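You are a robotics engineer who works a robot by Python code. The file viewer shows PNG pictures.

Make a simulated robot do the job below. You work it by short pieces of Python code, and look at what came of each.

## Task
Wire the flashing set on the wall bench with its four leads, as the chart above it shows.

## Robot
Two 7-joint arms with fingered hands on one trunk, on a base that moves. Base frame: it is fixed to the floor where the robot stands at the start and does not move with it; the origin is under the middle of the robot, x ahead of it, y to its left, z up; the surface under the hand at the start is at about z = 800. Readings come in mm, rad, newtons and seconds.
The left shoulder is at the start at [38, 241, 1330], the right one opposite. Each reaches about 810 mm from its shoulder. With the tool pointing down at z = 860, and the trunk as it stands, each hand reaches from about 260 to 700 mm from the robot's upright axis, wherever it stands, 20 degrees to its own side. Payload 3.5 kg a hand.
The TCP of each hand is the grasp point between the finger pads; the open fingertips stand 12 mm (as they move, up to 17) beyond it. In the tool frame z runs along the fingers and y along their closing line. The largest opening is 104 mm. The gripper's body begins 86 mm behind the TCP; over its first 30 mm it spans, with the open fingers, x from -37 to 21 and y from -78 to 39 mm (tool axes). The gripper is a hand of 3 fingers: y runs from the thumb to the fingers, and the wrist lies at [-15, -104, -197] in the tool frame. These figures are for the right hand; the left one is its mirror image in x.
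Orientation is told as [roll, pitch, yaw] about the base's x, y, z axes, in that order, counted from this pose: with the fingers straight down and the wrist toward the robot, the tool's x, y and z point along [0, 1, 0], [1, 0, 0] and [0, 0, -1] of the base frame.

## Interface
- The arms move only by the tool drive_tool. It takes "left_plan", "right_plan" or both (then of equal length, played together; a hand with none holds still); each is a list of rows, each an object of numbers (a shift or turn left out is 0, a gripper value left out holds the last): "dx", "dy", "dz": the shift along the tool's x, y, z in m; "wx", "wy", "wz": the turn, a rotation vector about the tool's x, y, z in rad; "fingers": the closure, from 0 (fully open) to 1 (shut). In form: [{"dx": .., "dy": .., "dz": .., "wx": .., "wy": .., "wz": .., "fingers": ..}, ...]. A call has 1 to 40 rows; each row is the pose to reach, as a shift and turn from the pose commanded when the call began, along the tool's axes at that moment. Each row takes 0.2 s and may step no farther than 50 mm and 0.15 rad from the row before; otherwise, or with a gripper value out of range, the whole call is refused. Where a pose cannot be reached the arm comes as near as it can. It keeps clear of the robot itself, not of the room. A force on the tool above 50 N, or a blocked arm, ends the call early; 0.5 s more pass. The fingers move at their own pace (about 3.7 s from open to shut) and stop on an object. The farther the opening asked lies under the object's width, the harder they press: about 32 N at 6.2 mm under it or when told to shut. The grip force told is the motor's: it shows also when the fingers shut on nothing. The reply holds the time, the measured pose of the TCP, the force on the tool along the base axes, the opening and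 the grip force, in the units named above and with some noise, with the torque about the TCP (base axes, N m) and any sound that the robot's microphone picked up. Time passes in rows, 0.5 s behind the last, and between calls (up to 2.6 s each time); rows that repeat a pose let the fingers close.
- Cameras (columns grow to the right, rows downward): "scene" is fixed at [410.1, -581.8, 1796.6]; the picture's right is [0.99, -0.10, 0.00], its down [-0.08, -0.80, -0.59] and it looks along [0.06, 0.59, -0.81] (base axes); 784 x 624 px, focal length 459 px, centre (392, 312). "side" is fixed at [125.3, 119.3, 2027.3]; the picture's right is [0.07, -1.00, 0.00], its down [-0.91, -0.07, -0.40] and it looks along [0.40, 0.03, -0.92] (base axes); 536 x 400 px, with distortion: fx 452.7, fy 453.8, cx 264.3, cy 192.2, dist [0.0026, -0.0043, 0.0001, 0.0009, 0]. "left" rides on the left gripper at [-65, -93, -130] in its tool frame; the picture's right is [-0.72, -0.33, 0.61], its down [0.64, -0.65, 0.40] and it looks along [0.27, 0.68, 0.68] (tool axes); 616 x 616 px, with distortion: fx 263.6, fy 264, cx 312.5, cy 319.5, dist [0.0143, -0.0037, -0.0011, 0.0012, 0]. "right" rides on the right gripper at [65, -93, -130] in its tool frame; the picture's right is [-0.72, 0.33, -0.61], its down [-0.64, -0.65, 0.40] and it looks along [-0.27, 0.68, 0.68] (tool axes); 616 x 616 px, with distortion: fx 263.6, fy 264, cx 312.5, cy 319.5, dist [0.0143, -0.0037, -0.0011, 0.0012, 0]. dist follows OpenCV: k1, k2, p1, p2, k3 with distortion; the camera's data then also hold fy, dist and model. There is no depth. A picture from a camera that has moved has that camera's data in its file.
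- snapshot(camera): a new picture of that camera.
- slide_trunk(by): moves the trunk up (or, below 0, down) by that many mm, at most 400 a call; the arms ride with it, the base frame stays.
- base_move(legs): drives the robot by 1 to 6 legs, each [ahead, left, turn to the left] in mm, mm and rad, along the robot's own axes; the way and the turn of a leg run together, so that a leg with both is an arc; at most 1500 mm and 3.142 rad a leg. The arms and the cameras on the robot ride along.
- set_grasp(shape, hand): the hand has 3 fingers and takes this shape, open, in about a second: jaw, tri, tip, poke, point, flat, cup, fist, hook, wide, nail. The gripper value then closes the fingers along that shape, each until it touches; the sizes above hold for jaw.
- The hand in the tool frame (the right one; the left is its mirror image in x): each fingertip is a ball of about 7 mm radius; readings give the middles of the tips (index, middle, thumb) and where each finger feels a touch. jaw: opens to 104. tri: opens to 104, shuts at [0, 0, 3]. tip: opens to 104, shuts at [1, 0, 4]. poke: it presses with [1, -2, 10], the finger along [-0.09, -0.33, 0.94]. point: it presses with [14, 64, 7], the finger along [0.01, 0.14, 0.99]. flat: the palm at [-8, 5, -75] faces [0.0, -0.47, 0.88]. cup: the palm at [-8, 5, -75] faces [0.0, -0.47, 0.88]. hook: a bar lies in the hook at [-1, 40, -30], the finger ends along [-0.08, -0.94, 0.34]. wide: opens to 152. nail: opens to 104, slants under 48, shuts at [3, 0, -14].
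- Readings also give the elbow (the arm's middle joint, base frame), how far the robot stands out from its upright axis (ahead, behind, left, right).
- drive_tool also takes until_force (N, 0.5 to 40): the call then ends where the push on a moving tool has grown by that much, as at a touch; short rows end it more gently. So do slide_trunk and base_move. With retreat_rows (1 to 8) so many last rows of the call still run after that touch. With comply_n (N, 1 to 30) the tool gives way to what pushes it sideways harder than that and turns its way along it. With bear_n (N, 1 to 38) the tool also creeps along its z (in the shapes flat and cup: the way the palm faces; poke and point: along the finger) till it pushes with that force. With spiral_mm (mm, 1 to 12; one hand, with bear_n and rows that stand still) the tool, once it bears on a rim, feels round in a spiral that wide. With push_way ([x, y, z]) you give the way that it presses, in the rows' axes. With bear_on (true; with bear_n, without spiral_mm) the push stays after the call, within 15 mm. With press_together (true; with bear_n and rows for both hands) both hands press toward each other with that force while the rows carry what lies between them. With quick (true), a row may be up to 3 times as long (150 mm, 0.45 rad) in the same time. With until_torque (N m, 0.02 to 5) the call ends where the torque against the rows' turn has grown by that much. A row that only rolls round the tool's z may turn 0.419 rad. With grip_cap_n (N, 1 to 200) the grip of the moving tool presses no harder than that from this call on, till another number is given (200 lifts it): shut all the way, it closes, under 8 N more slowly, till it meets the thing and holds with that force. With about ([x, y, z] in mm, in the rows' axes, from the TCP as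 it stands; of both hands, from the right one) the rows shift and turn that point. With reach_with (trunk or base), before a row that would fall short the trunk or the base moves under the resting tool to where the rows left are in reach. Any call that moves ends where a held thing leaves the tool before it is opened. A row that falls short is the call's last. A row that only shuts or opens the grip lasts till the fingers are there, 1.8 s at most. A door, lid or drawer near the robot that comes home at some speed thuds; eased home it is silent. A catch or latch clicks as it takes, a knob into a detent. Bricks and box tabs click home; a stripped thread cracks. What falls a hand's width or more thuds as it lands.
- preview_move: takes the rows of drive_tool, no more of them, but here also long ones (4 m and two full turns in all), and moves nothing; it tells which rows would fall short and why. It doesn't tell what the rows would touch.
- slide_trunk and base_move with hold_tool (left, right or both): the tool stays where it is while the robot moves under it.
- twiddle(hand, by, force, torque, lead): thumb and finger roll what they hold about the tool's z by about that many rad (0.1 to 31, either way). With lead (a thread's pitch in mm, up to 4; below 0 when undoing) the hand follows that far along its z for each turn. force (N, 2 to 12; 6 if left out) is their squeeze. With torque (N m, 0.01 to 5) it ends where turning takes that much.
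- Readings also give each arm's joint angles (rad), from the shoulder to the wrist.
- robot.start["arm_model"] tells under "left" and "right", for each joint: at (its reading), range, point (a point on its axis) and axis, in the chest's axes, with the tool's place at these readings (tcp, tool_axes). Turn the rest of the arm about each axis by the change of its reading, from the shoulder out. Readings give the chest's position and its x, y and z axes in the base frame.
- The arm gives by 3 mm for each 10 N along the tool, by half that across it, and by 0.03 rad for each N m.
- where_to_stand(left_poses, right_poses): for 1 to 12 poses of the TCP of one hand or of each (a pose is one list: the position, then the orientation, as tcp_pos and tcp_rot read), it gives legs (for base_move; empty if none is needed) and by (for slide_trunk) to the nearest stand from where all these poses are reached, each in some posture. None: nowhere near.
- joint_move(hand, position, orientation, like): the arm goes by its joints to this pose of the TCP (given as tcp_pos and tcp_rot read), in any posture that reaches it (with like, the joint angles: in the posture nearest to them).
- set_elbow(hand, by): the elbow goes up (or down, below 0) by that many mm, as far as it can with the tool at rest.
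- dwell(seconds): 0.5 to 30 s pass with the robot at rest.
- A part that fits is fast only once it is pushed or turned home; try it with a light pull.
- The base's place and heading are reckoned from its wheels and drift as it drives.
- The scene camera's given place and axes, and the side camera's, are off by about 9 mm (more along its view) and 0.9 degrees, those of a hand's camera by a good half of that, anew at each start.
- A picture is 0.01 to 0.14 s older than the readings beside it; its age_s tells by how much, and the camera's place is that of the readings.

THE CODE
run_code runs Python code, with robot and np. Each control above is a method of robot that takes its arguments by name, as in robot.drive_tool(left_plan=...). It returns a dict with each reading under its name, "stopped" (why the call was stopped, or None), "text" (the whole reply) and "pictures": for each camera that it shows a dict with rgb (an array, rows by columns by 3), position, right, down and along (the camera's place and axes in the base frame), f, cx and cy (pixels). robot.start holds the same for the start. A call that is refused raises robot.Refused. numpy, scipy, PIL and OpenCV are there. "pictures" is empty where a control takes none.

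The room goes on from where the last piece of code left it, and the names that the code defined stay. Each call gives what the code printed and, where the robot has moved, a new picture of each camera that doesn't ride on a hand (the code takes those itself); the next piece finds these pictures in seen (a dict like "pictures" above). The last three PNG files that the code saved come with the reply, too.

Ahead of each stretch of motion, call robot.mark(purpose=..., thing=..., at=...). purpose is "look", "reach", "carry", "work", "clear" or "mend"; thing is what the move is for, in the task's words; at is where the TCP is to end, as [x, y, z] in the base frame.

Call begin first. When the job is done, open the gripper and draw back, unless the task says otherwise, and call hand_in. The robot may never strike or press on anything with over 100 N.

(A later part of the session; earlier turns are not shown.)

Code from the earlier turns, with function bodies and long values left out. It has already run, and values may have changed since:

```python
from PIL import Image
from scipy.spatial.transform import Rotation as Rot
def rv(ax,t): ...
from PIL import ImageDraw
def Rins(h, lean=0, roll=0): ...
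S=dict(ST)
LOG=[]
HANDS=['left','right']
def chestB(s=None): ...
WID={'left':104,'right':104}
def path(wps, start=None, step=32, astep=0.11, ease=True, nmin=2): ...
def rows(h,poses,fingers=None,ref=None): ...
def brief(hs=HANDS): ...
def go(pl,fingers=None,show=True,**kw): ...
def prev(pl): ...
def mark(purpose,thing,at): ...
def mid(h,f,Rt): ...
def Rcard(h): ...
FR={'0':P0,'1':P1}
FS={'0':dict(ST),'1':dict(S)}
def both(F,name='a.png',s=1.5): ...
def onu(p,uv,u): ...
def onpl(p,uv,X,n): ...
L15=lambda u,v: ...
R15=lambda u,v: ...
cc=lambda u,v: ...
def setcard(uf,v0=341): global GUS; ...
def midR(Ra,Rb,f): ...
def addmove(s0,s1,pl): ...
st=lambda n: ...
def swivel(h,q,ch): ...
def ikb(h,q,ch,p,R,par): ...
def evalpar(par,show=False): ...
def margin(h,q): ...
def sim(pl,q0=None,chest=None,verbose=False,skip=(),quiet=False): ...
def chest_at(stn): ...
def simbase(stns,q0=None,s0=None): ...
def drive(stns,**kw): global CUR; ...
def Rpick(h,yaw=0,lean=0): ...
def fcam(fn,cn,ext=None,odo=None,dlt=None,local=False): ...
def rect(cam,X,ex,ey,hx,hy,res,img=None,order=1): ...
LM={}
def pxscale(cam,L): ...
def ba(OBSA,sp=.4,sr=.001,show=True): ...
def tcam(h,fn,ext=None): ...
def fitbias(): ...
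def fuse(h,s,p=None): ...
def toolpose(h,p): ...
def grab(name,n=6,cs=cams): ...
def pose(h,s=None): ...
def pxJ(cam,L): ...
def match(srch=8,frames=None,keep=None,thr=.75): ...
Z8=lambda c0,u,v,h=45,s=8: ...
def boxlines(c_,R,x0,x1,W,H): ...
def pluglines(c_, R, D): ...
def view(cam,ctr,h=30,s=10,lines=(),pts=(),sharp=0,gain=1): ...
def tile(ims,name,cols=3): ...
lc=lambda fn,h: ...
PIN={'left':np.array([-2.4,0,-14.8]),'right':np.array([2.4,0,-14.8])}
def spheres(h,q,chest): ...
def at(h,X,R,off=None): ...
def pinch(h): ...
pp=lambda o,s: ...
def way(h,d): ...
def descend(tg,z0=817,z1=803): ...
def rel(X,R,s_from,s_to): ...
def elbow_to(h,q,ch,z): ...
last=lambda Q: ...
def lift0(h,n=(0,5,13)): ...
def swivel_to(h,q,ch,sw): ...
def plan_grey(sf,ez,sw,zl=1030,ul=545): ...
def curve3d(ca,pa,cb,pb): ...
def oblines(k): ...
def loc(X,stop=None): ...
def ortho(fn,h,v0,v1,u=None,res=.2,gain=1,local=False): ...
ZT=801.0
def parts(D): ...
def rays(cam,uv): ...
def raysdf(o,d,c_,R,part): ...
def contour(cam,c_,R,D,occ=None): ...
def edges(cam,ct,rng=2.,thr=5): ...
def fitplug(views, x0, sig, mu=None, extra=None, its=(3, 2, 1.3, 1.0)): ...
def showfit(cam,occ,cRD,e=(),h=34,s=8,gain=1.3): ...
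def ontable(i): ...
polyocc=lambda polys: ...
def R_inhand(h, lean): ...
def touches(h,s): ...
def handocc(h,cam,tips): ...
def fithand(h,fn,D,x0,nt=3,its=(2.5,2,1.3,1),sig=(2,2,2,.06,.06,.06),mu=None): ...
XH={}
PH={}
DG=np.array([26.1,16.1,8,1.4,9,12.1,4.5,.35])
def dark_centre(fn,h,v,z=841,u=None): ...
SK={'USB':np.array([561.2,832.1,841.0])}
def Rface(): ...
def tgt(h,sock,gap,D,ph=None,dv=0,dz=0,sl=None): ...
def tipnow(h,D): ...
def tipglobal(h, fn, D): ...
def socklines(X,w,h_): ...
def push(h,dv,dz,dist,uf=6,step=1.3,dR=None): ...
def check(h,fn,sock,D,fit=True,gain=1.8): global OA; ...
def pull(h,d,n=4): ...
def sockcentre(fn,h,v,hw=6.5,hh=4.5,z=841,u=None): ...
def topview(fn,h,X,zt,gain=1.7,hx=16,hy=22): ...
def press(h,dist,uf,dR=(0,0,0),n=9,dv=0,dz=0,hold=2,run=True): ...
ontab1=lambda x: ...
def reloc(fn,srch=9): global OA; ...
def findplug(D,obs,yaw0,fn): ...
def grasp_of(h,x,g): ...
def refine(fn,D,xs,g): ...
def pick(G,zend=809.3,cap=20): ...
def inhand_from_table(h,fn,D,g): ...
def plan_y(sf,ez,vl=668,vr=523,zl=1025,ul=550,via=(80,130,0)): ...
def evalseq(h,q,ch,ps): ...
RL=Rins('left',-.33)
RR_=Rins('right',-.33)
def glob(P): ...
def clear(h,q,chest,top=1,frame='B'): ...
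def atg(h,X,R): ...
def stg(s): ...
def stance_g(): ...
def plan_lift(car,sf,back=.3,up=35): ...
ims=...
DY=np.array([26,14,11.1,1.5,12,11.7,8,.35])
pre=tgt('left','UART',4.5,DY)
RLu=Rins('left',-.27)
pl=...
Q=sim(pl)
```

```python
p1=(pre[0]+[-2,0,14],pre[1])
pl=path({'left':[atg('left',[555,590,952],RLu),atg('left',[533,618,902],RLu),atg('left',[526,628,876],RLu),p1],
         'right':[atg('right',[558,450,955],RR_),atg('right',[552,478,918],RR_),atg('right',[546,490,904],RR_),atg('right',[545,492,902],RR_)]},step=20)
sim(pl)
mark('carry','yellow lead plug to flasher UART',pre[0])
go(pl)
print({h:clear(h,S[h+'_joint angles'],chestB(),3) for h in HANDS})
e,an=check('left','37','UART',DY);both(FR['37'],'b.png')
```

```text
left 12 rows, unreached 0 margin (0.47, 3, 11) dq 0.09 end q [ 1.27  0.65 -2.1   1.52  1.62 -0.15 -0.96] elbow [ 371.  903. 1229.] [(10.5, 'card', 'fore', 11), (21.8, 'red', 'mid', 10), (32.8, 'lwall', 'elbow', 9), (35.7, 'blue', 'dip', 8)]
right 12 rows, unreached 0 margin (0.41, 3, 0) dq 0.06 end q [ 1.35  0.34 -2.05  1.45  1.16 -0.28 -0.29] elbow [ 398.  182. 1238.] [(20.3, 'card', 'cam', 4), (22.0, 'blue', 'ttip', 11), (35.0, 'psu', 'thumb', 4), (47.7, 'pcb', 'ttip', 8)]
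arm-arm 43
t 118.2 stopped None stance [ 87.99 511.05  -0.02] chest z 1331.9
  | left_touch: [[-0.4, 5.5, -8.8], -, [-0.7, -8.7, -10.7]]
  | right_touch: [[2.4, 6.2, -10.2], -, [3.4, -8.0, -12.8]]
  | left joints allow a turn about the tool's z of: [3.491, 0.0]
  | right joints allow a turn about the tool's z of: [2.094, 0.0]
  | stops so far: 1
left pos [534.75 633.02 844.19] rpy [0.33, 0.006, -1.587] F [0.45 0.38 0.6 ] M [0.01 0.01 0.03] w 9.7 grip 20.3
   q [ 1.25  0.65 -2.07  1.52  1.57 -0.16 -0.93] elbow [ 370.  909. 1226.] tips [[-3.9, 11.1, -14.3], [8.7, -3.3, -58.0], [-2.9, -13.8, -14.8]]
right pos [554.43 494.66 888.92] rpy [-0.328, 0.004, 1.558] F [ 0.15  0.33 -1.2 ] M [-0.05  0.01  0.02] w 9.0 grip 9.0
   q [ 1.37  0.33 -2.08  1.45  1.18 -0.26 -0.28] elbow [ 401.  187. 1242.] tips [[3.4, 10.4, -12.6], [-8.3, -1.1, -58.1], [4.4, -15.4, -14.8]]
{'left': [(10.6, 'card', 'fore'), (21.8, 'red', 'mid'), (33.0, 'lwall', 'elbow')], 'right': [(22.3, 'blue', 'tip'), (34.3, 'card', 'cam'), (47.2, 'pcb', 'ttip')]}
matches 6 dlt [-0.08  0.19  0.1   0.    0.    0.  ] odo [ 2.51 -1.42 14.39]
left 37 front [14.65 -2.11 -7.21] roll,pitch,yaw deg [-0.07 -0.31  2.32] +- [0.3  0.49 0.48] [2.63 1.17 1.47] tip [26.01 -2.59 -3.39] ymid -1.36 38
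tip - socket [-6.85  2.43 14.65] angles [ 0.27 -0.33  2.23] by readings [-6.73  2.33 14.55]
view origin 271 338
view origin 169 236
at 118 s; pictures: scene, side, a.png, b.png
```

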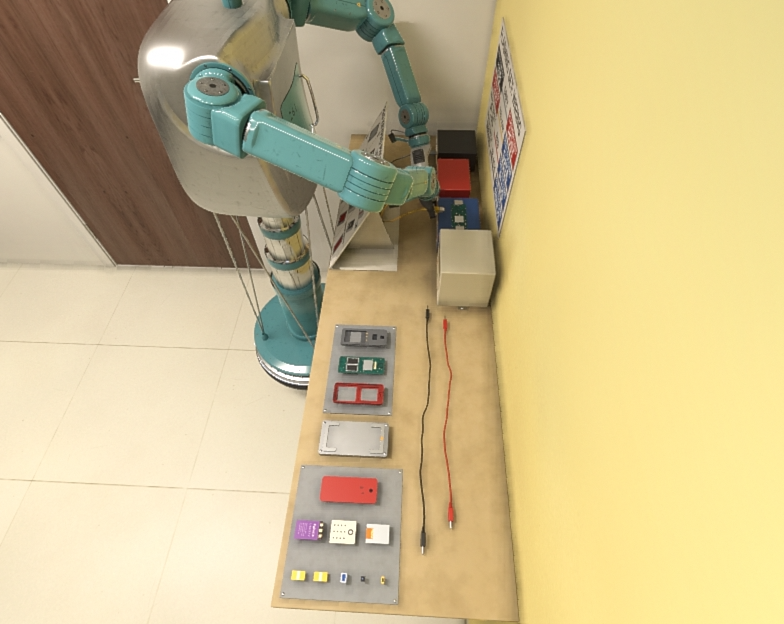

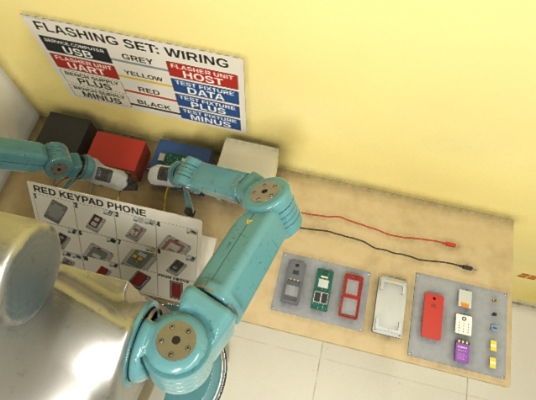

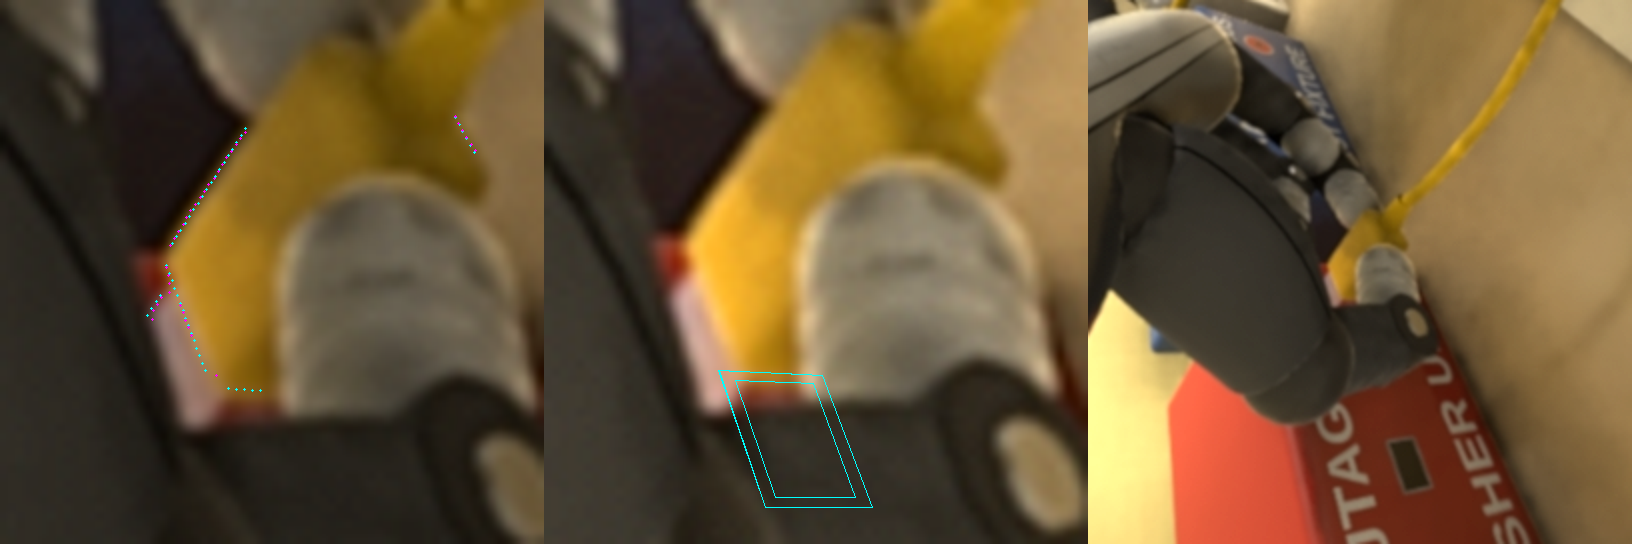

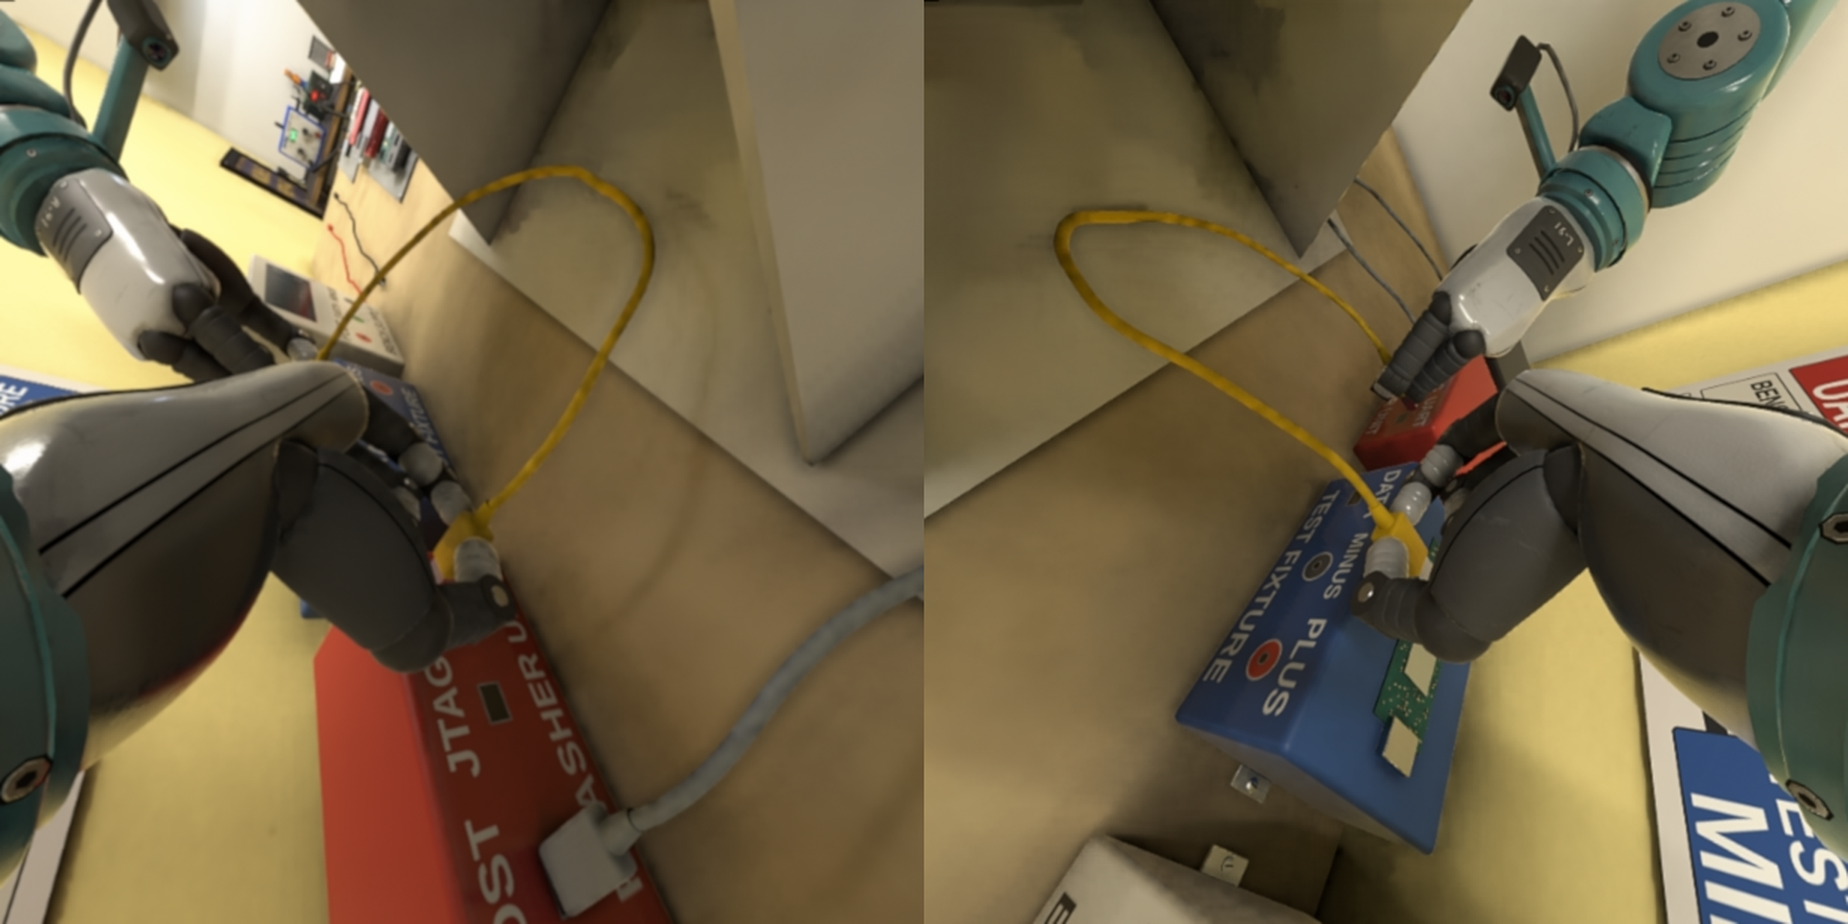

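```python
print('JTAG',sockcentre('37','left',682.3))
print([sockcentre('37','right',v,5,5,u=561.7).round(2).tolist() for v in (492.1,441.3)])
tile([ortho('37','right',400,660,res=.2,gain=1.8,u=561.7),ortho('37','left',500,760,res=.2,gain=1.8)],'a.png',1)
x_,p_,im=fithand('left','37',DY,np.array([14.8,-1.4,-6.3,0,0,0]),nt=3,sig=(1,1,.5,.02,.02,.05))
print({k:LM[k]['X'].round(1).tolist() for k in LM if abs(LM[k]['X'][0]-562)<4})
```

```text
JTAG [561.3  683.1  841.     0.99]
[[561.7, 491.75, 840.85, 0.85], [561.7, 441.75, 841.05, 0.89]]
left 37 front [14.91 -1.61 -6.78] roll,pitch,yaw deg [-0.44 -0.24  1.2 ] +- [0.26 0.37 0.33] [1.08 0.83 1.22] tip [26.27 -1.86 -2.94] ymid -1.38 37
{'labpPLUS': [562.1, 347.1, 862.5], 'pPLUS': [562.0, 347.1, 841.9], 'labEARTH': [562.1, 299.2, 862.6], 'EARTH': [562.1, 299.1, 841.7], 'labpMINUS': [562.1, 251.4, 862.7], 'pMINUS': [562.1, 251.4, 841.9], 'labbPLUS': [561.9, 440.6, 862.3], 'bPLUS': [561.8, 440.6, 840.9], 'labbMINUS': [561.8, 491.5, 862.3], 'bMINUS': [561.8, 491.5, 841.3], 'labDATA': [561.8, 543.5, 861.9], 'DATA': [561.2, 543.6, 842.1], 'labUART': [561.6, 632.6, 862.2], 'UART': [561.4, 633.4, 840.2], 'labJTAG': [561.8, 683.8, 860.6], 'JTAG': [561.4, 683.6, 840.0], 'labHOST': [561.6, 731.9, 862.3], 'HOST': [561.1, 732.3, 842.0], 'labUSB': [561.6, 828.7, 862.8], 'USB': [561.6, 828.7, 841.8], 'labNET': [561.6, 877.6, 862.7], 'NET': [561.8, 877.7, 841.6], 'nm275': [562.1, 274.1, 818.3], 'nm325': [562.0, 323.6, 818.3], 'nm470': [561.9, 469.8, 817.5], 'nm515': [561.7, 514.5, 817.6], 'nm660': [561.9, 660.7, 815.9], 'nm710': [561.7, 709.9, 817.6], 'nm835': [561.5, 834.8, 818.4], 'nm880': [561.6, 879.7, 818.2], 'VA': [562.1, 249.3, 906.9], 'disp': [562.1, 352.9, 906.8]}
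at 118 s; pictures: a.png
```

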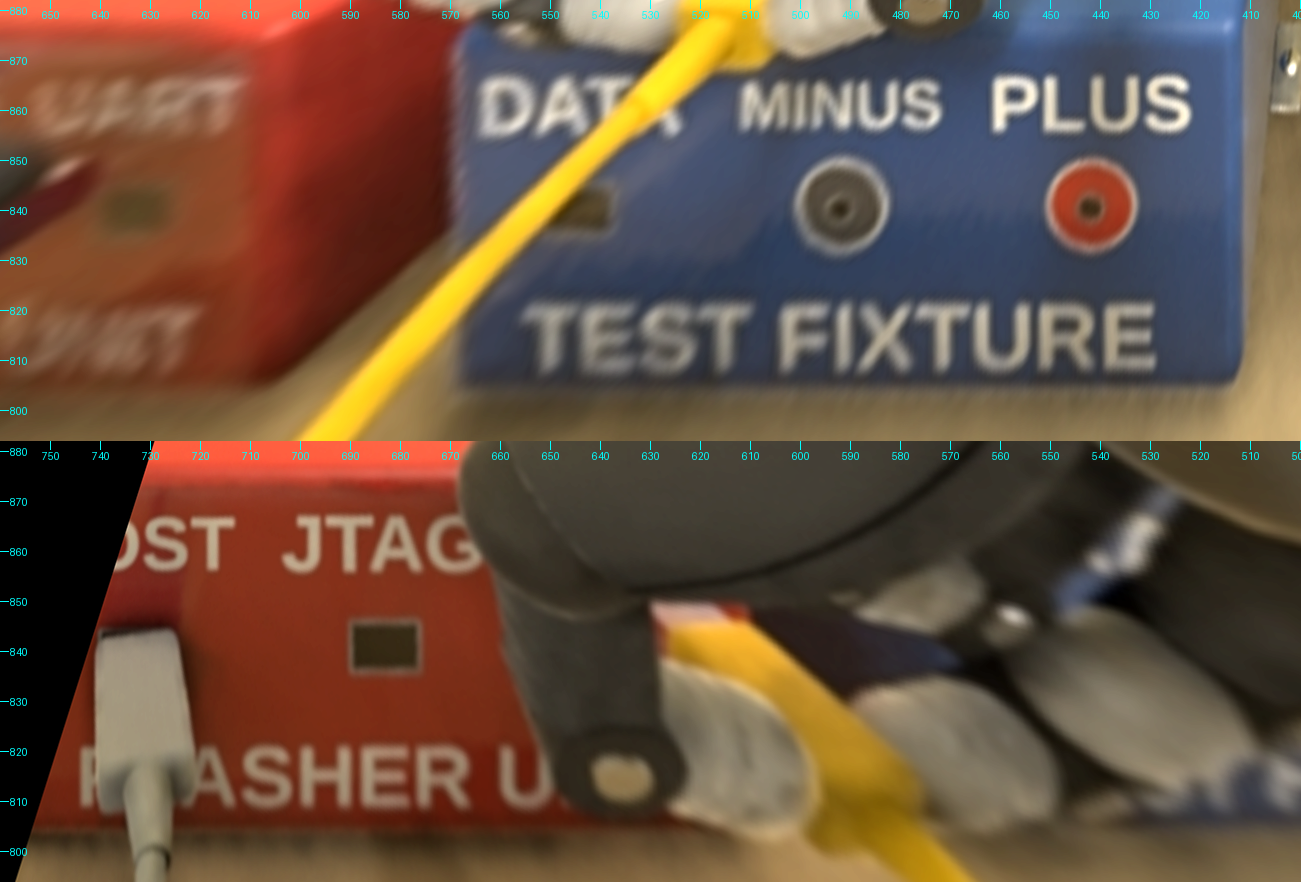

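```python
XH['left'],PH['left']=x_,p_
SK['UART']=np.array([561.3,633.0,841.0])
def enter(h,e,an,gap1=3.5,dist=16,uf=4.5,step=1.3,run=True,n=5):
    # e: tip minus socket (global), an: plug angles (deg) to take out; go to gap1 before the face, then on straight
    T,R=pose(h);c_,Rp=PH[h];tip=c_+Rp[:,0]*DCUR[4];X=T+R@tip;Rf=Rface();S0=X-Rf@e;ps=[]
    for i in range(1,n+1):
        f=i/n;g=np.sin(f*np.pi/2);R2=Rot.from_rotvec(-np.radians(an)*g).as_matrix()@R
        ps.append(at(h,S0+Rf@[e[0]+(-gap1-e[0])*f,e[1]*(1-g),e[2]*(1-g)],R2,tip))
    for d in np.arange(-gap1+step,dist-gap1,step): ps.append(at(h,S0+Rf@[d,0,0],R2,tip))
    sim({h:ps})
    if run: go({h:ps},until_force=uf);T,R=pose(h);print('tip - socket by readings',(T+R@tip-S0)@Rf)
    return S0
DCUR=DY
tp,an=tipglobal('left','37',DY);e=tp-SK['UART'];print(e,an)
mark('work','yellow lead plug into flasher UART',tgt('left','UART',-11,DY)[0])
S0=enter('left',e,an)
```

```text
[-6.45  1.   14.61] [-0.1  -0.26  1.1 ]
left 17 rows, unreached 0 margin (0.52, 3, 0) dq 0.07 end q [ 1.12  0.62 -1.88  1.37  1.82 -0.28 -1.29] elbow [ 361.  898. 1198.] [(4.1, 'red', 'mid', 16), (9.3, 'card', 'fore', 3), (23.8, 'blue', 'fing', 16), (34.9, 'lwall', 'elbow', 0)]
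arm-arm 60
t 120.7 stopped stopped in row 10 (left hand): the force on the tool changed by as much as was asked; the commanded pose now lies on the row's line, as far along as the tool got stance [ 87.99 511.05  -0.02] chest z 1331.9
  | left_touch: [[-0.1, 6.1, -8.5], -, [-1.0, -8.5, -10.3]]
  | right_touch: [[1.8, 5.7, -9.5], -, [3.8, -9.1, -13.7]]
  | left joints allow a turn about the tool's z of: [2.443, 0.0]
  | stops so far: 1
  | stopped in row 10 (left hand): the force on the tool changed by as much as was asked; the commanded pose now lies on the row's line, as far along as the tool got
left pos [540.59 633.   830.32] rpy [0.328, 0.007, -1.606] F [-1.21 -1.31 -0.6 ] M [ 0.01 -0.04  0.  ] w 9.5 grip 20.1
   q [ 1.15  0.64 -1.94  1.43  1.75 -0.23 -1.19] elbow [ 360.  903. 1205.] tips [[-2.6, 10.6, -14.4], [8.7, -3.3, -58.0], [-2.9, -13.8, -14.8]]
tip - socket by readings [-0.55  0.58  0.67]
at 121 s; pictures: scene, side
```

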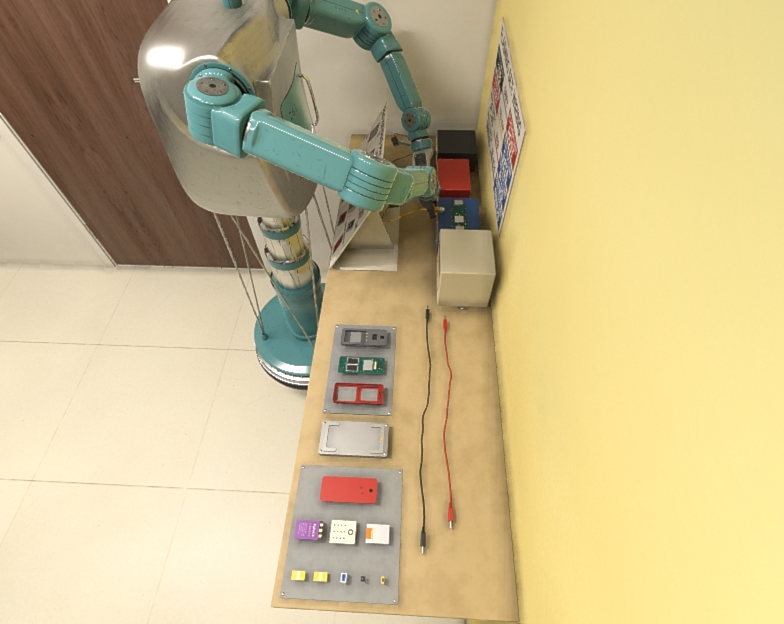

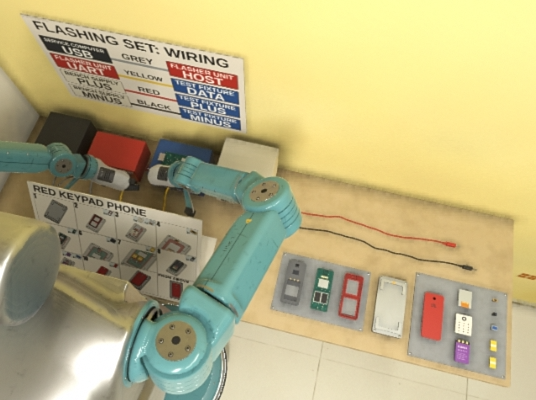

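```python
e,an=check('left','38','UART',DY,fit=False)
x_,p_,im=fithand('left','38',DY,np.array([14.8,-1.4,-6.3,0,0,0]),nt=2,sig=(1,1,.5,.02,.03,.05))
print('JTAG',sockcentre('38','left',683))
cr=fcam('38','right')
T,R=pose('left');c_,Rp=p_
tile([view(cr,SK['UART'],25,14,sharp=1,gain=2.5),view(cr,SK['UART'],25,14,socklines(SK['UART'],12,8.3)+socklines(glob(T+R@(c_+Rp[:,0]*12)),11.7,8),sharp=1,gain=2.5)],'b.png')
```

```text
matches 5 dlt [-0.14  0.    0.17 -0.   -0.   -0.  ] odo [ 2.49 -1.43 14.28]
left 38 front [15.26 -2.38 -6.73] roll,pitch,yaw deg [-3.08 -1.09  3.21] +- [0.32 0.49 0.5 ] [2.38 1.24 1.46] tip [26.66 -3.06 -3.05] ymid -1.24 41
tip - socket [-0.59  0.38  0.74] angles [-0.08 -0.12 -0.04] by readings [-0.45  0.39  0.57]
view origin 271 338
view origin 169 236
left 38 front [15.33 -2.04 -6.5 ] roll,pitch,yaw deg [-0.73 -0.58  2.61] +- [0.26 0.37 0.35] [1.08 1.11 1.24] tip [26.71 -2.59 -2.73] ymid -1.24 40
JTAG [561.3  683.35 841.15   0.97]
view origin 294 253
view origin 294 253
at 121 s; pictures: a.png, b.png
```

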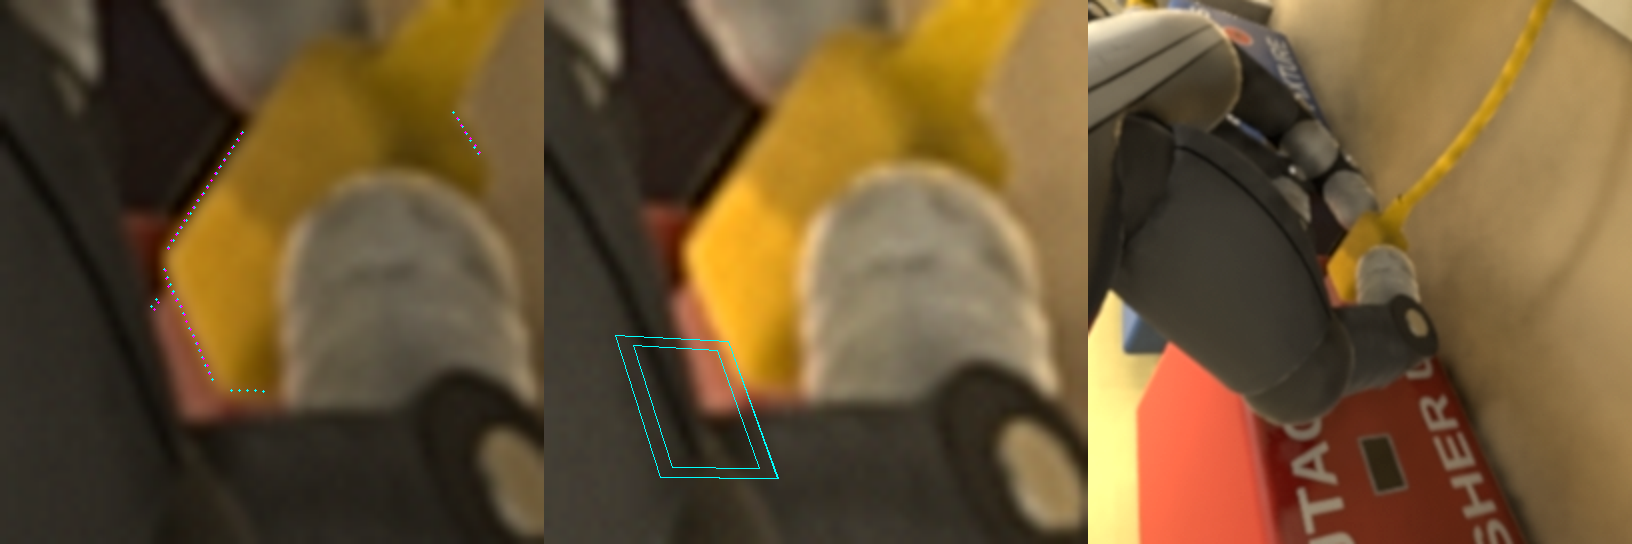

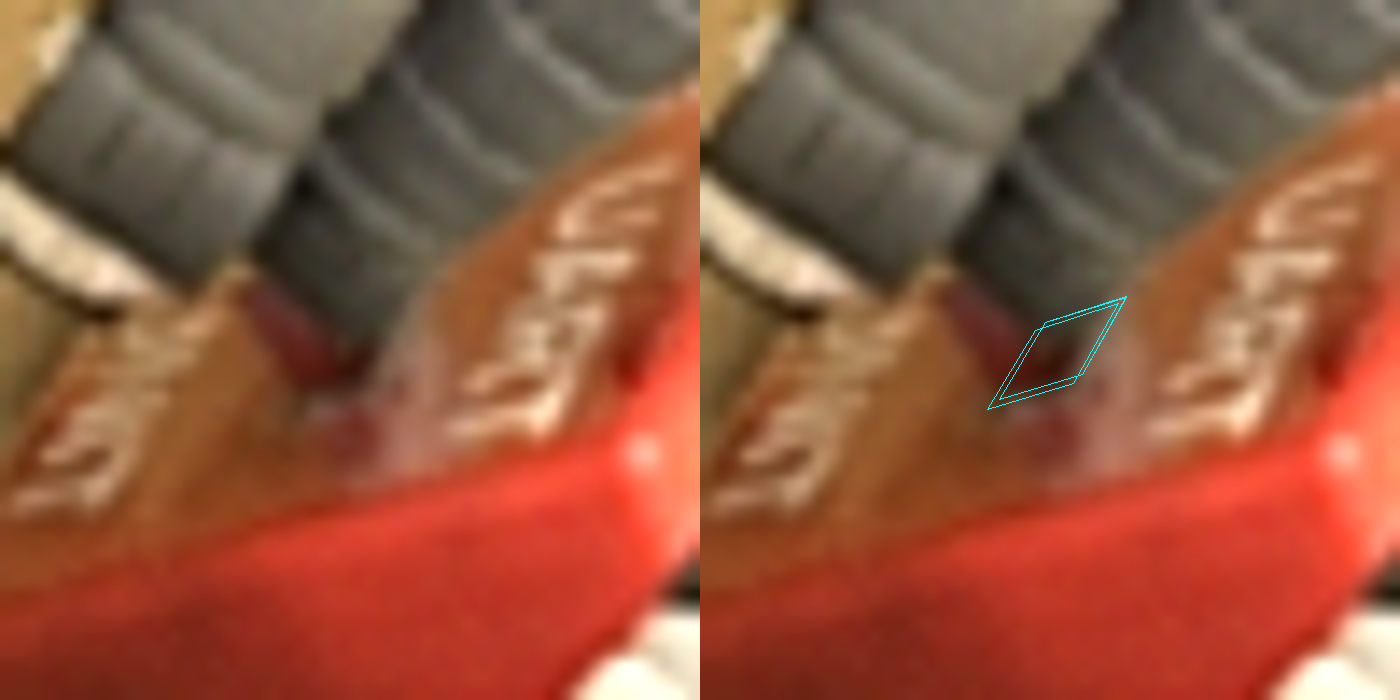

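```python
XH['left'],PH['left']=x_,p_
tp,an=tipglobal('left','38',DY);e=tp-np.array([561.3,633.2,841.1]);print(e,an)
def nudge(h,e,an,dist=12,uf=4.5,back=.9):
    T,R=pose(h);c_,Rp=PH[h];tip=c_+Rp[:,0]*DCUR[4];Rf=Rface();S0=T+R@tip-Rf@e
    R2=Rot.from_rotvec(-np.radians(an)).as_matrix()@R
    ps=[at(h,S0+Rf@[d,0,0],R2,tip) for d in [e[0]-back]*2+list(np.arange(e[0],dist,1.1))]
    go({h:ps},until_force=uf);T,R=pose(h);print('tip - socket by readings',(T+R@tip-S0)@Rf);return S0
S0=nudge('left',e+[0,.2,.15],an*.7)
```

```text
[-0.1   0.89  0.58] [-0.37 -0.46  1.37]
t 123.2 stopped stopped in row 10 (left hand): the force on the tool changed by as much as was asked; the commanded pose now lies on the row's line, as far along as the tool got stance [ 87.99 511.05  -0.02] chest z 1331.9
  | left_touch: [[0.5, 6.1, -9.0], -, [-1.2, -9.3, -10.0]]
  | right_touch: [[2.6, 6.5, -10.4], -, [2.4, -8.8, -11.6]]
  | left joints allow a turn about the tool's z of: [2.269, 0.0]
  | stops so far: 1
  | stopped in row 10 (left hand): the force on the tool changed by as much as was asked; the commanded pose now lies on the row's line, as far along as the tool got
left pos [544.05 633.21 828.95] rpy [0.321, 0.007, -1.623] F [-2.36  0.83 -0.3 ] M [-0.02 -0.02  0.01] w 9.5 grip 20.5
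   q [ 1.11  0.64 -1.88  1.4   1.8  -0.29 -1.29] elbow [ 358.  902. 1196.] tips [[-2.6, 10.6, -14.4], [8.7, -3.3, -58.0], [-2.8, -14.6, -14.3]]
tip - socket by readings [ 3.46  0.92 -0.8 ]
at 123 s; pictures: scene, side
```

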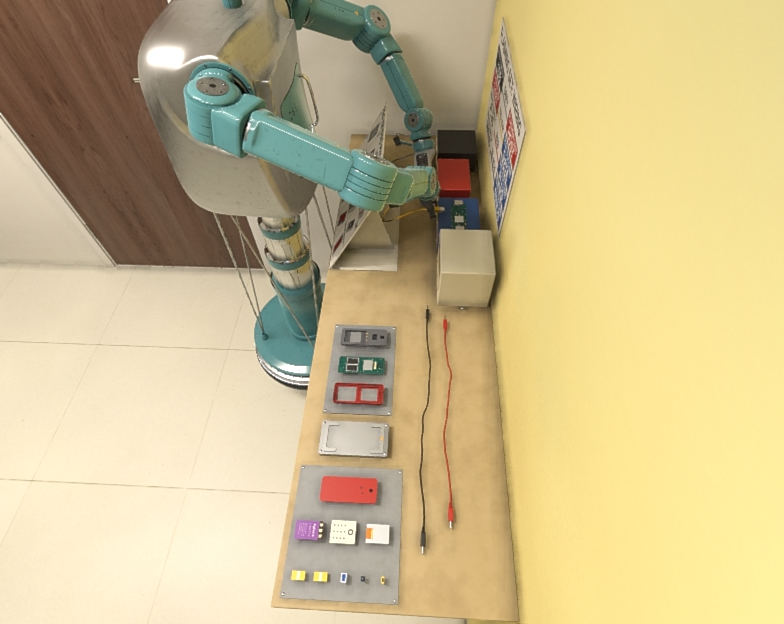

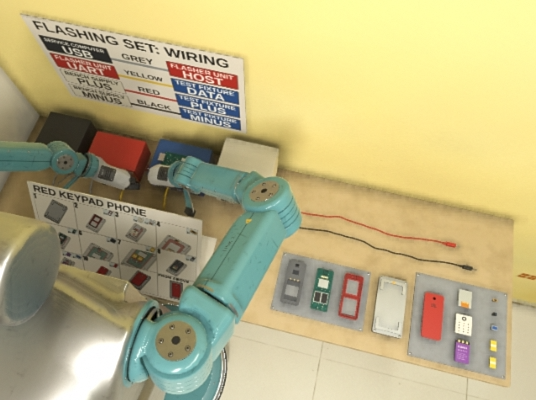

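```python
e,an=check('left','39','UART',DY)
# how the grey presses went
for s in LOG:
    if 67<s['time']<90:
        h='left' if s['time']<78 else 'right';T,R=pose(h,s);print(round(s['time'],1),h,(T+R@PIN[h]).round(1),np.round(s[h+'_contact_force'],1),s['stopped'] and s['stopped'][:18],'snap' if 'snap' in s['text'] else '',s[h+'_gripper_force'])
```

```text
matches 3 dlt [-0.04 -0.14  0.54 -0.   -0.   -0.  ] odo [ 2.53 -1.42 14.46]
left 39 front [15.48 -2.13 -6.99] roll,pitch,yaw deg [-1.36 -1.72  2.08] +- [0.35 0.51 0.57] [2.35 1.45 1.56] tip [26.93 -2.57 -3.44] ymid -1.4 41
tip - socket [3.52 0.8  0.27] angles [-1.02 -1.2  -0.11] by readings [ 3.57  0.88 -0.27]
view origin 271 338
view origin 169 236
67.7 left [533.4 832.8 845.5] [ 0.6 -0.5  0.1] None  8.3
70.6 left [543.2 833.9 844.7] [-1.3  0.7 -0.1] stopped in row 12   17.8
73.2 left [550.7 833.2 845.3] [-11.    0.8  -0.3] None  18.1
74.4 left [550.3 833.9 845.2] [-3.6  1.2  0.9] None snap 17.9
75.9 left [546.9 833.9 845.8] [3.8 0.6 0.5] None  18.0
80.5 right [533.6 736.5 846.7] [-0.4 -0.2  0. ] None  18.1
83.7 right [545.  735.7 846.3] [-0.4  1.2 -0.5] stopped in row 12   18.0
86.0 right [551.4 736.4 845.8] [-12.1   1.    0.8] None  18.0
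87.4 right [553.7 736.3 845.3] [-17.8   0.1   1.9] None snap 17.6
89.2 right [550.  734.3 845.6] [ 6.5  1.5 -2. ] None  17.6
at 123 s; pictures: a.png
```

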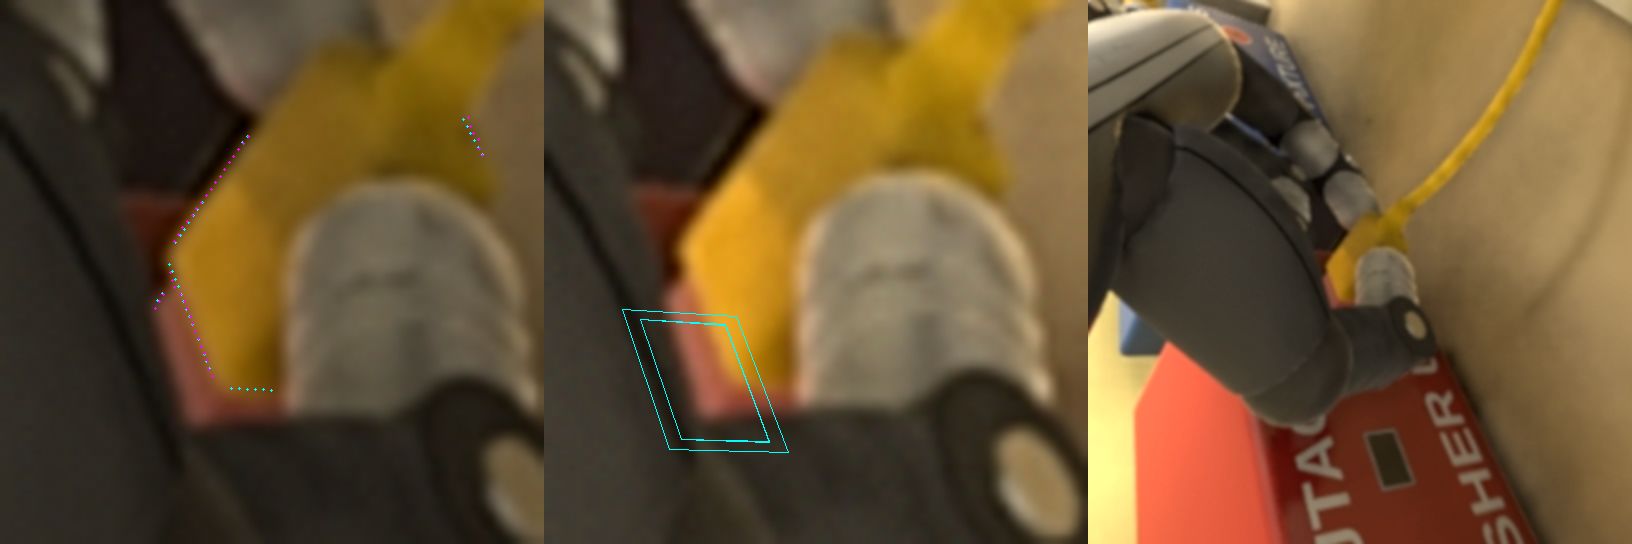

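```python
P0=pinch('left');press('left',16,17,n=11)
print('snap' in S['text'],pinch('left')-P0)
e,an=check('left','40','UART',DY,fit=True)
```

```text
left 13 rows, unreached 0 margin (0.7, 3, 0) dq 0.01 end q [ 1.08  0.61 -1.81  1.32  1.87 -0.35 -1.39] elbow [ 358.  895. 1190.] [(-2.7, 'red', 'mid', 10), (14.6, 'card', 'fore', 0), (19.6, 'blue', 'fing', 10), (35.0, 'table', 'tip', 0)]
arm-arm 65
t 126.0 stopped None stance [ 87.99 511.05  -0.02] chest z 1331.7
  | left_mean force: [-8.9, 1.71, 0.49]
  | left_touch: [[0.9, 4.2, -9.7], -, [-1.0, -8.7, -10.1]]
  | right_mean force: [-0.04, 0.11, 0.02]
  | right_touch: [[1.7, 5.2, -9.8], -, [2.3, -9.2, -11.5]]
  | left joints allow a turn about the tool's z of: [2.269, -0.175]
  | heard: snap
  | stops so far: 1
left pos [555.34 630.25 829.42] rpy [0.315, 0.007, -1.626] F [-10.16   0.79   0.2 ] M [ 0.01 -0.11  0.01] w 9.5 grip 19.6
   q [ 1.08  0.62 -1.81  1.33  1.86 -0.35 -1.37] elbow [ 358.  896. 1191.] tips [[-2.6, 10.6, -14.4], [8.7, -3.3, -58.0], [-3.7, -15.3, -13.3]]
True [11.37 -2.95  0.51]
matches 2 dlt [ 0.3   0.06 -0.16  0.   -0.    0.  ] odo [ 2.61 -1.45 14.74]
left 40 front [12.32 -1.85 -7.84] roll,pitch,yaw deg [-3.07 -0.29  0.06] +- [0.39 0.64 0.71] [2.23 2.26 2.18] tip [23.69 -1.87 -4.01] ymid -1.85 34
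tip - socket [11.94 -2.43 -0.59] angles [-2.65  0.65 -2.21] by readings [11.6  -2.67 -0.43]
view origin 271 338
view origin 169 236
at 126 s; pictures: scene, side, a.png
```

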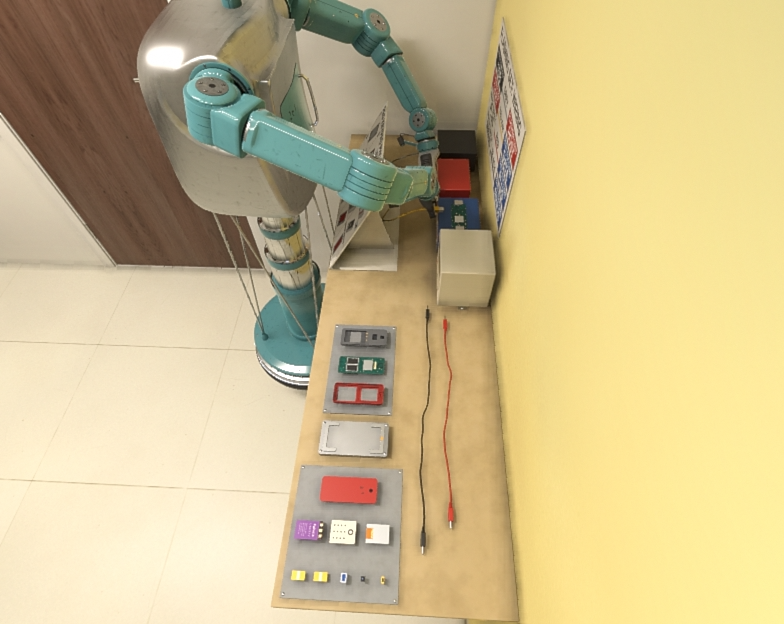

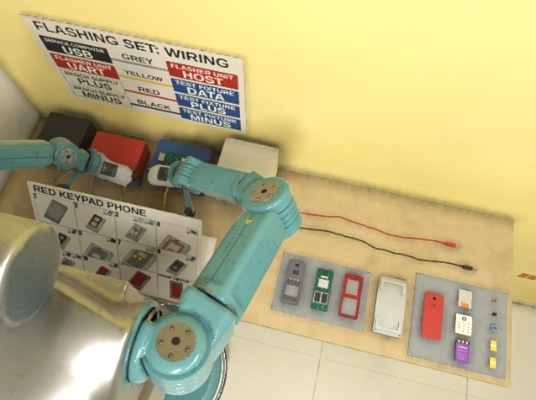

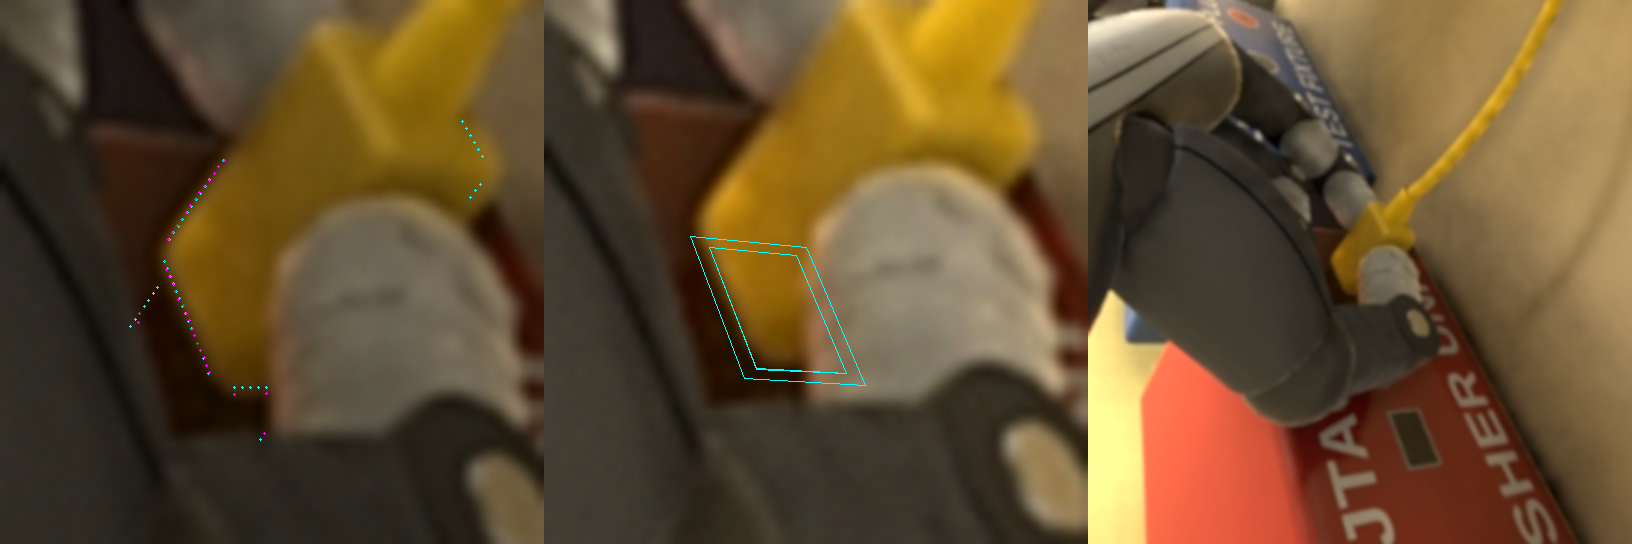

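```python
pull('left',8)
F=grab('41',8);tile([view(fcam('41','left'),(305,372),34,8,socklines(SK['UART'],14,11),sharp=1,gain=2),view(fcam('41','left'),(305,372),136,2,gain=1.5)],'a.png')
```

```text
t 127.3 stopped None stance [ 87.99 511.05  -0.02] chest z 1331.5
  | left_mean force: [2.09, 1.02, -0.72]
  | left_touch: [[0.2, 5.9, -8.1], -, [-0.3, -9.6, -9.7]]
  | right_mean force: [-0.82, -0.33, -0.53]
  | right_touch: [[1.7, 5.1, -10.1], -, [2.2, -9.2, -12.8]]
  | left joints allow a turn about the tool's z of: [2.269, 0.0]
  | stops so far: 1
left pos [554.36 632.53 829.73] rpy [0.32, 0.005, -1.621] F [ 2.41  2.01 -1.1 ] M [-0.05  0.04  0.06] w 9.3 grip 19.8
   q [ 1.09  0.63 -1.82  1.35  1.83 -0.33 -1.34] elbow [ 354.  899. 1194.] tips [[-2.6, 10.6, -14.4], [8.7, -3.3, -58.0], [-2.0, -15.6, -14.4]]
moved [-0.98  2.28  0.32]
view origin 271 338
view origin 169 236
at 127 s; pictures: scene, side, a.png
```

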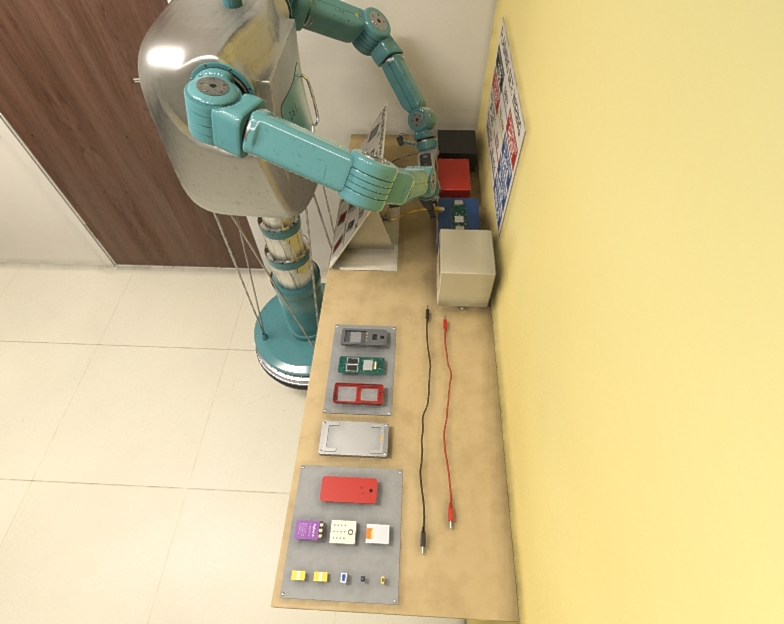

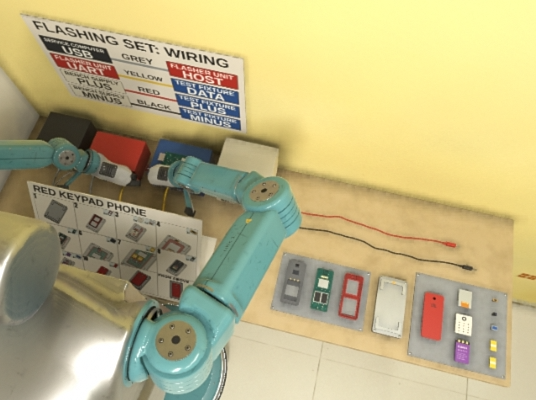

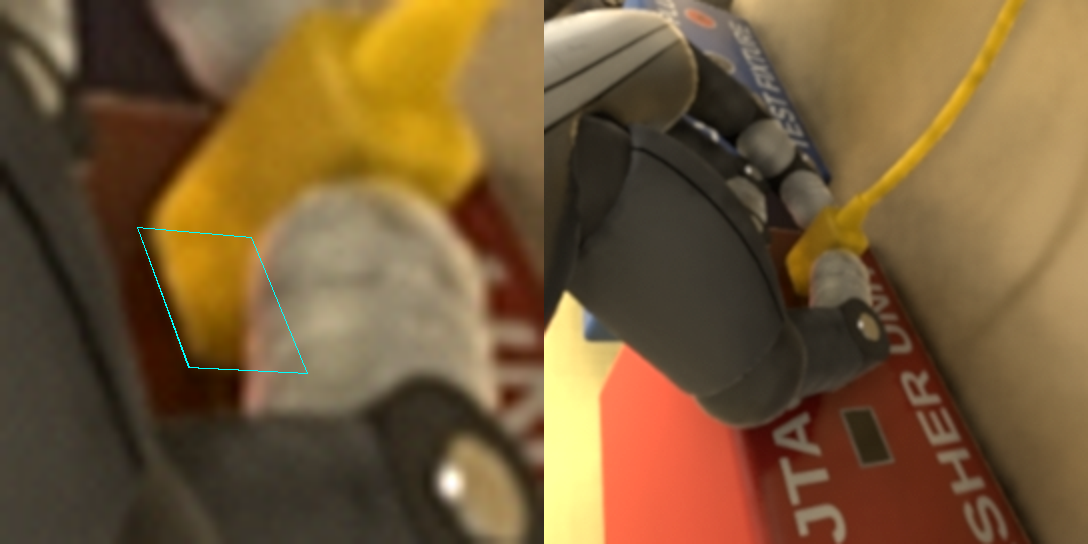

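```python
XH['right'],PH['right'],im=fithand('right','41',DY,np.array([-15.1,-1.4,-5.7,0,0,0]),nt=3,sig=(1,1,.5,.02,.02,.05));Image.fromarray(im).save('a.png')
def release(h,up=(3,10,20),back=.25):
    T,R=pose(h);return [(T+[.5,0,0],R)]*3+[(T+[-back*z,0,z],R) for z in up]
def pitched(h,ps,a):
    c_,Rp=PH[h];tip=c_+Rp[:,0]*DCUR[4];return at(h,ps[0]+ps[1]@tip,rv([0,1,0],a)@ps[1],tip)
pre=pitched('right',tgt('right','DATA',4,DY,dz=8),.04)
f0={'left':release('left'),'right':[pose('right')]*6}
p2=path({'left':[atg('left',[546,630,895],Rins('left',-.3)),atg('left',[550,628,915],RLu),atg('left',[551,627,920],RLu)],
         'right':[atg('right',[530,508,900],Rins('right',-.24)),atg('right',[524,530,874],Rins('right',-.25)),pre]},start=last(f0),step=14)
pl={h:f0[h]+p2[h] for h in HANDS};WID['left']=24;Q=sim(pl)
for (p,R),q in zip(pl['right'][6:],Q['right'][6:]): print((glob(p+R@(PH['right'][0]+PH['right'][1][:,0]*DY[4]))).round(),q,clear('right',q,chestB(),3))
```

```text
right 41 front [-14.28  -1.85  -5.97] roll,pitch,yaw deg [ 0.08  0.59 -0.91] +- [0.23 0.34 0.31] [1.04 0.67 1.07] tip [-25.59  -2.04  -1.97] ymid -1.8 42
left 15 rows, unreached 0 margin (0.63, 3, 8) dq 0.07 end q [ 1.33  0.69 -1.93  1.55  1.74 -0.39 -1.02] elbow [ 373.  916. 1248.] [(2.4, 'red', 'mid', 0), (19.6, 'card', 'fore', 3), (20.2, 'blue', 'fing', 0), (24.7, 'lwall', 'elbow', 13)]
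right 15 rows, unreached 0 margin (0.47, 3, 8) dq 0.1 end q [ 1.23  0.15 -2.07  1.24  1.21 -0.24 -0.32] elbow [ 395.  242. 1202.] [(10.9, 'gus', 'cam', 14), (19.2, 'blue', 'mid', 14), (19.9, 'card', 'fore', 14), (39.5, 'red', 'fing', 14)]
arm-arm 18
[573. 494. 899.] [ 1.37  0.33 -2.08  1.45  1.2  -0.27 -0.3 ] [(23.7, 'blue', 'ttip'), (32.0, 'card', 'cam'), (47.8, 'gus', 'cam')]
[567. 497. 898.] [ 1.37  0.32 -2.09  1.45  1.26 -0.27 -0.32] [(27.1, 'blue', 'ttip'), (28.3, 'card', 'cam'), (43.8, 'gus', 'cam')]
[562. 503. 895.] [ 1.38  0.3  -2.1   1.44  1.36 -0.27 -0.37] [(25.6, 'card', 'cam'), (30.5, 'blue', 'ttip'), (39.6, 'gus', 'cam')]
[558. 511. 891.] [ 1.36  0.28 -2.09  1.42  1.36 -0.28 -0.37] [(25.0, 'card', 'cam'), (31.3, 'blue', 'ttip'), (33.7, 'gus', 'cam')]
[556. 519. 880.] [ 1.33  0.25 -2.08  1.39  1.32 -0.28 -0.34] [(24.8, 'gus', 'cam'), (27.9, 'card', 'cam'), (29.0, 'blue', 'mid')]
[554. 528. 869.] [ 1.3   0.21 -2.08  1.34  1.3  -0.27 -0.34] [(17.9, 'gus', 'cam'), (23.7, 'blue', 'mid'), (32.6, 'card', 'cam')]
[555. 536. 859.] [ 1.26  0.19 -2.07  1.29  1.24 -0.26 -0.32] [(12.8, 'gus', 'cam'), (21.2, 'blue', 'mid'), (25.8, 'card', 'fore')]
[557. 541. 852.] [ 1.24  0.16 -2.07  1.26  1.21 -0.25 -0.32] [(11.1, 'gus', 'cam'), (19.9, 'blue', 'mid'), (21.8, 'card', 'fore')]
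[558. 543. 849.] [ 1.23  0.15 -2.07  1.24  1.21 -0.24 -0.32] [(10.9, 'gus', 'cam'), (19.2, 'blue', 'mid'), (19.9, 'card', 'fore')]
at 127 s; pictures: a.png
```

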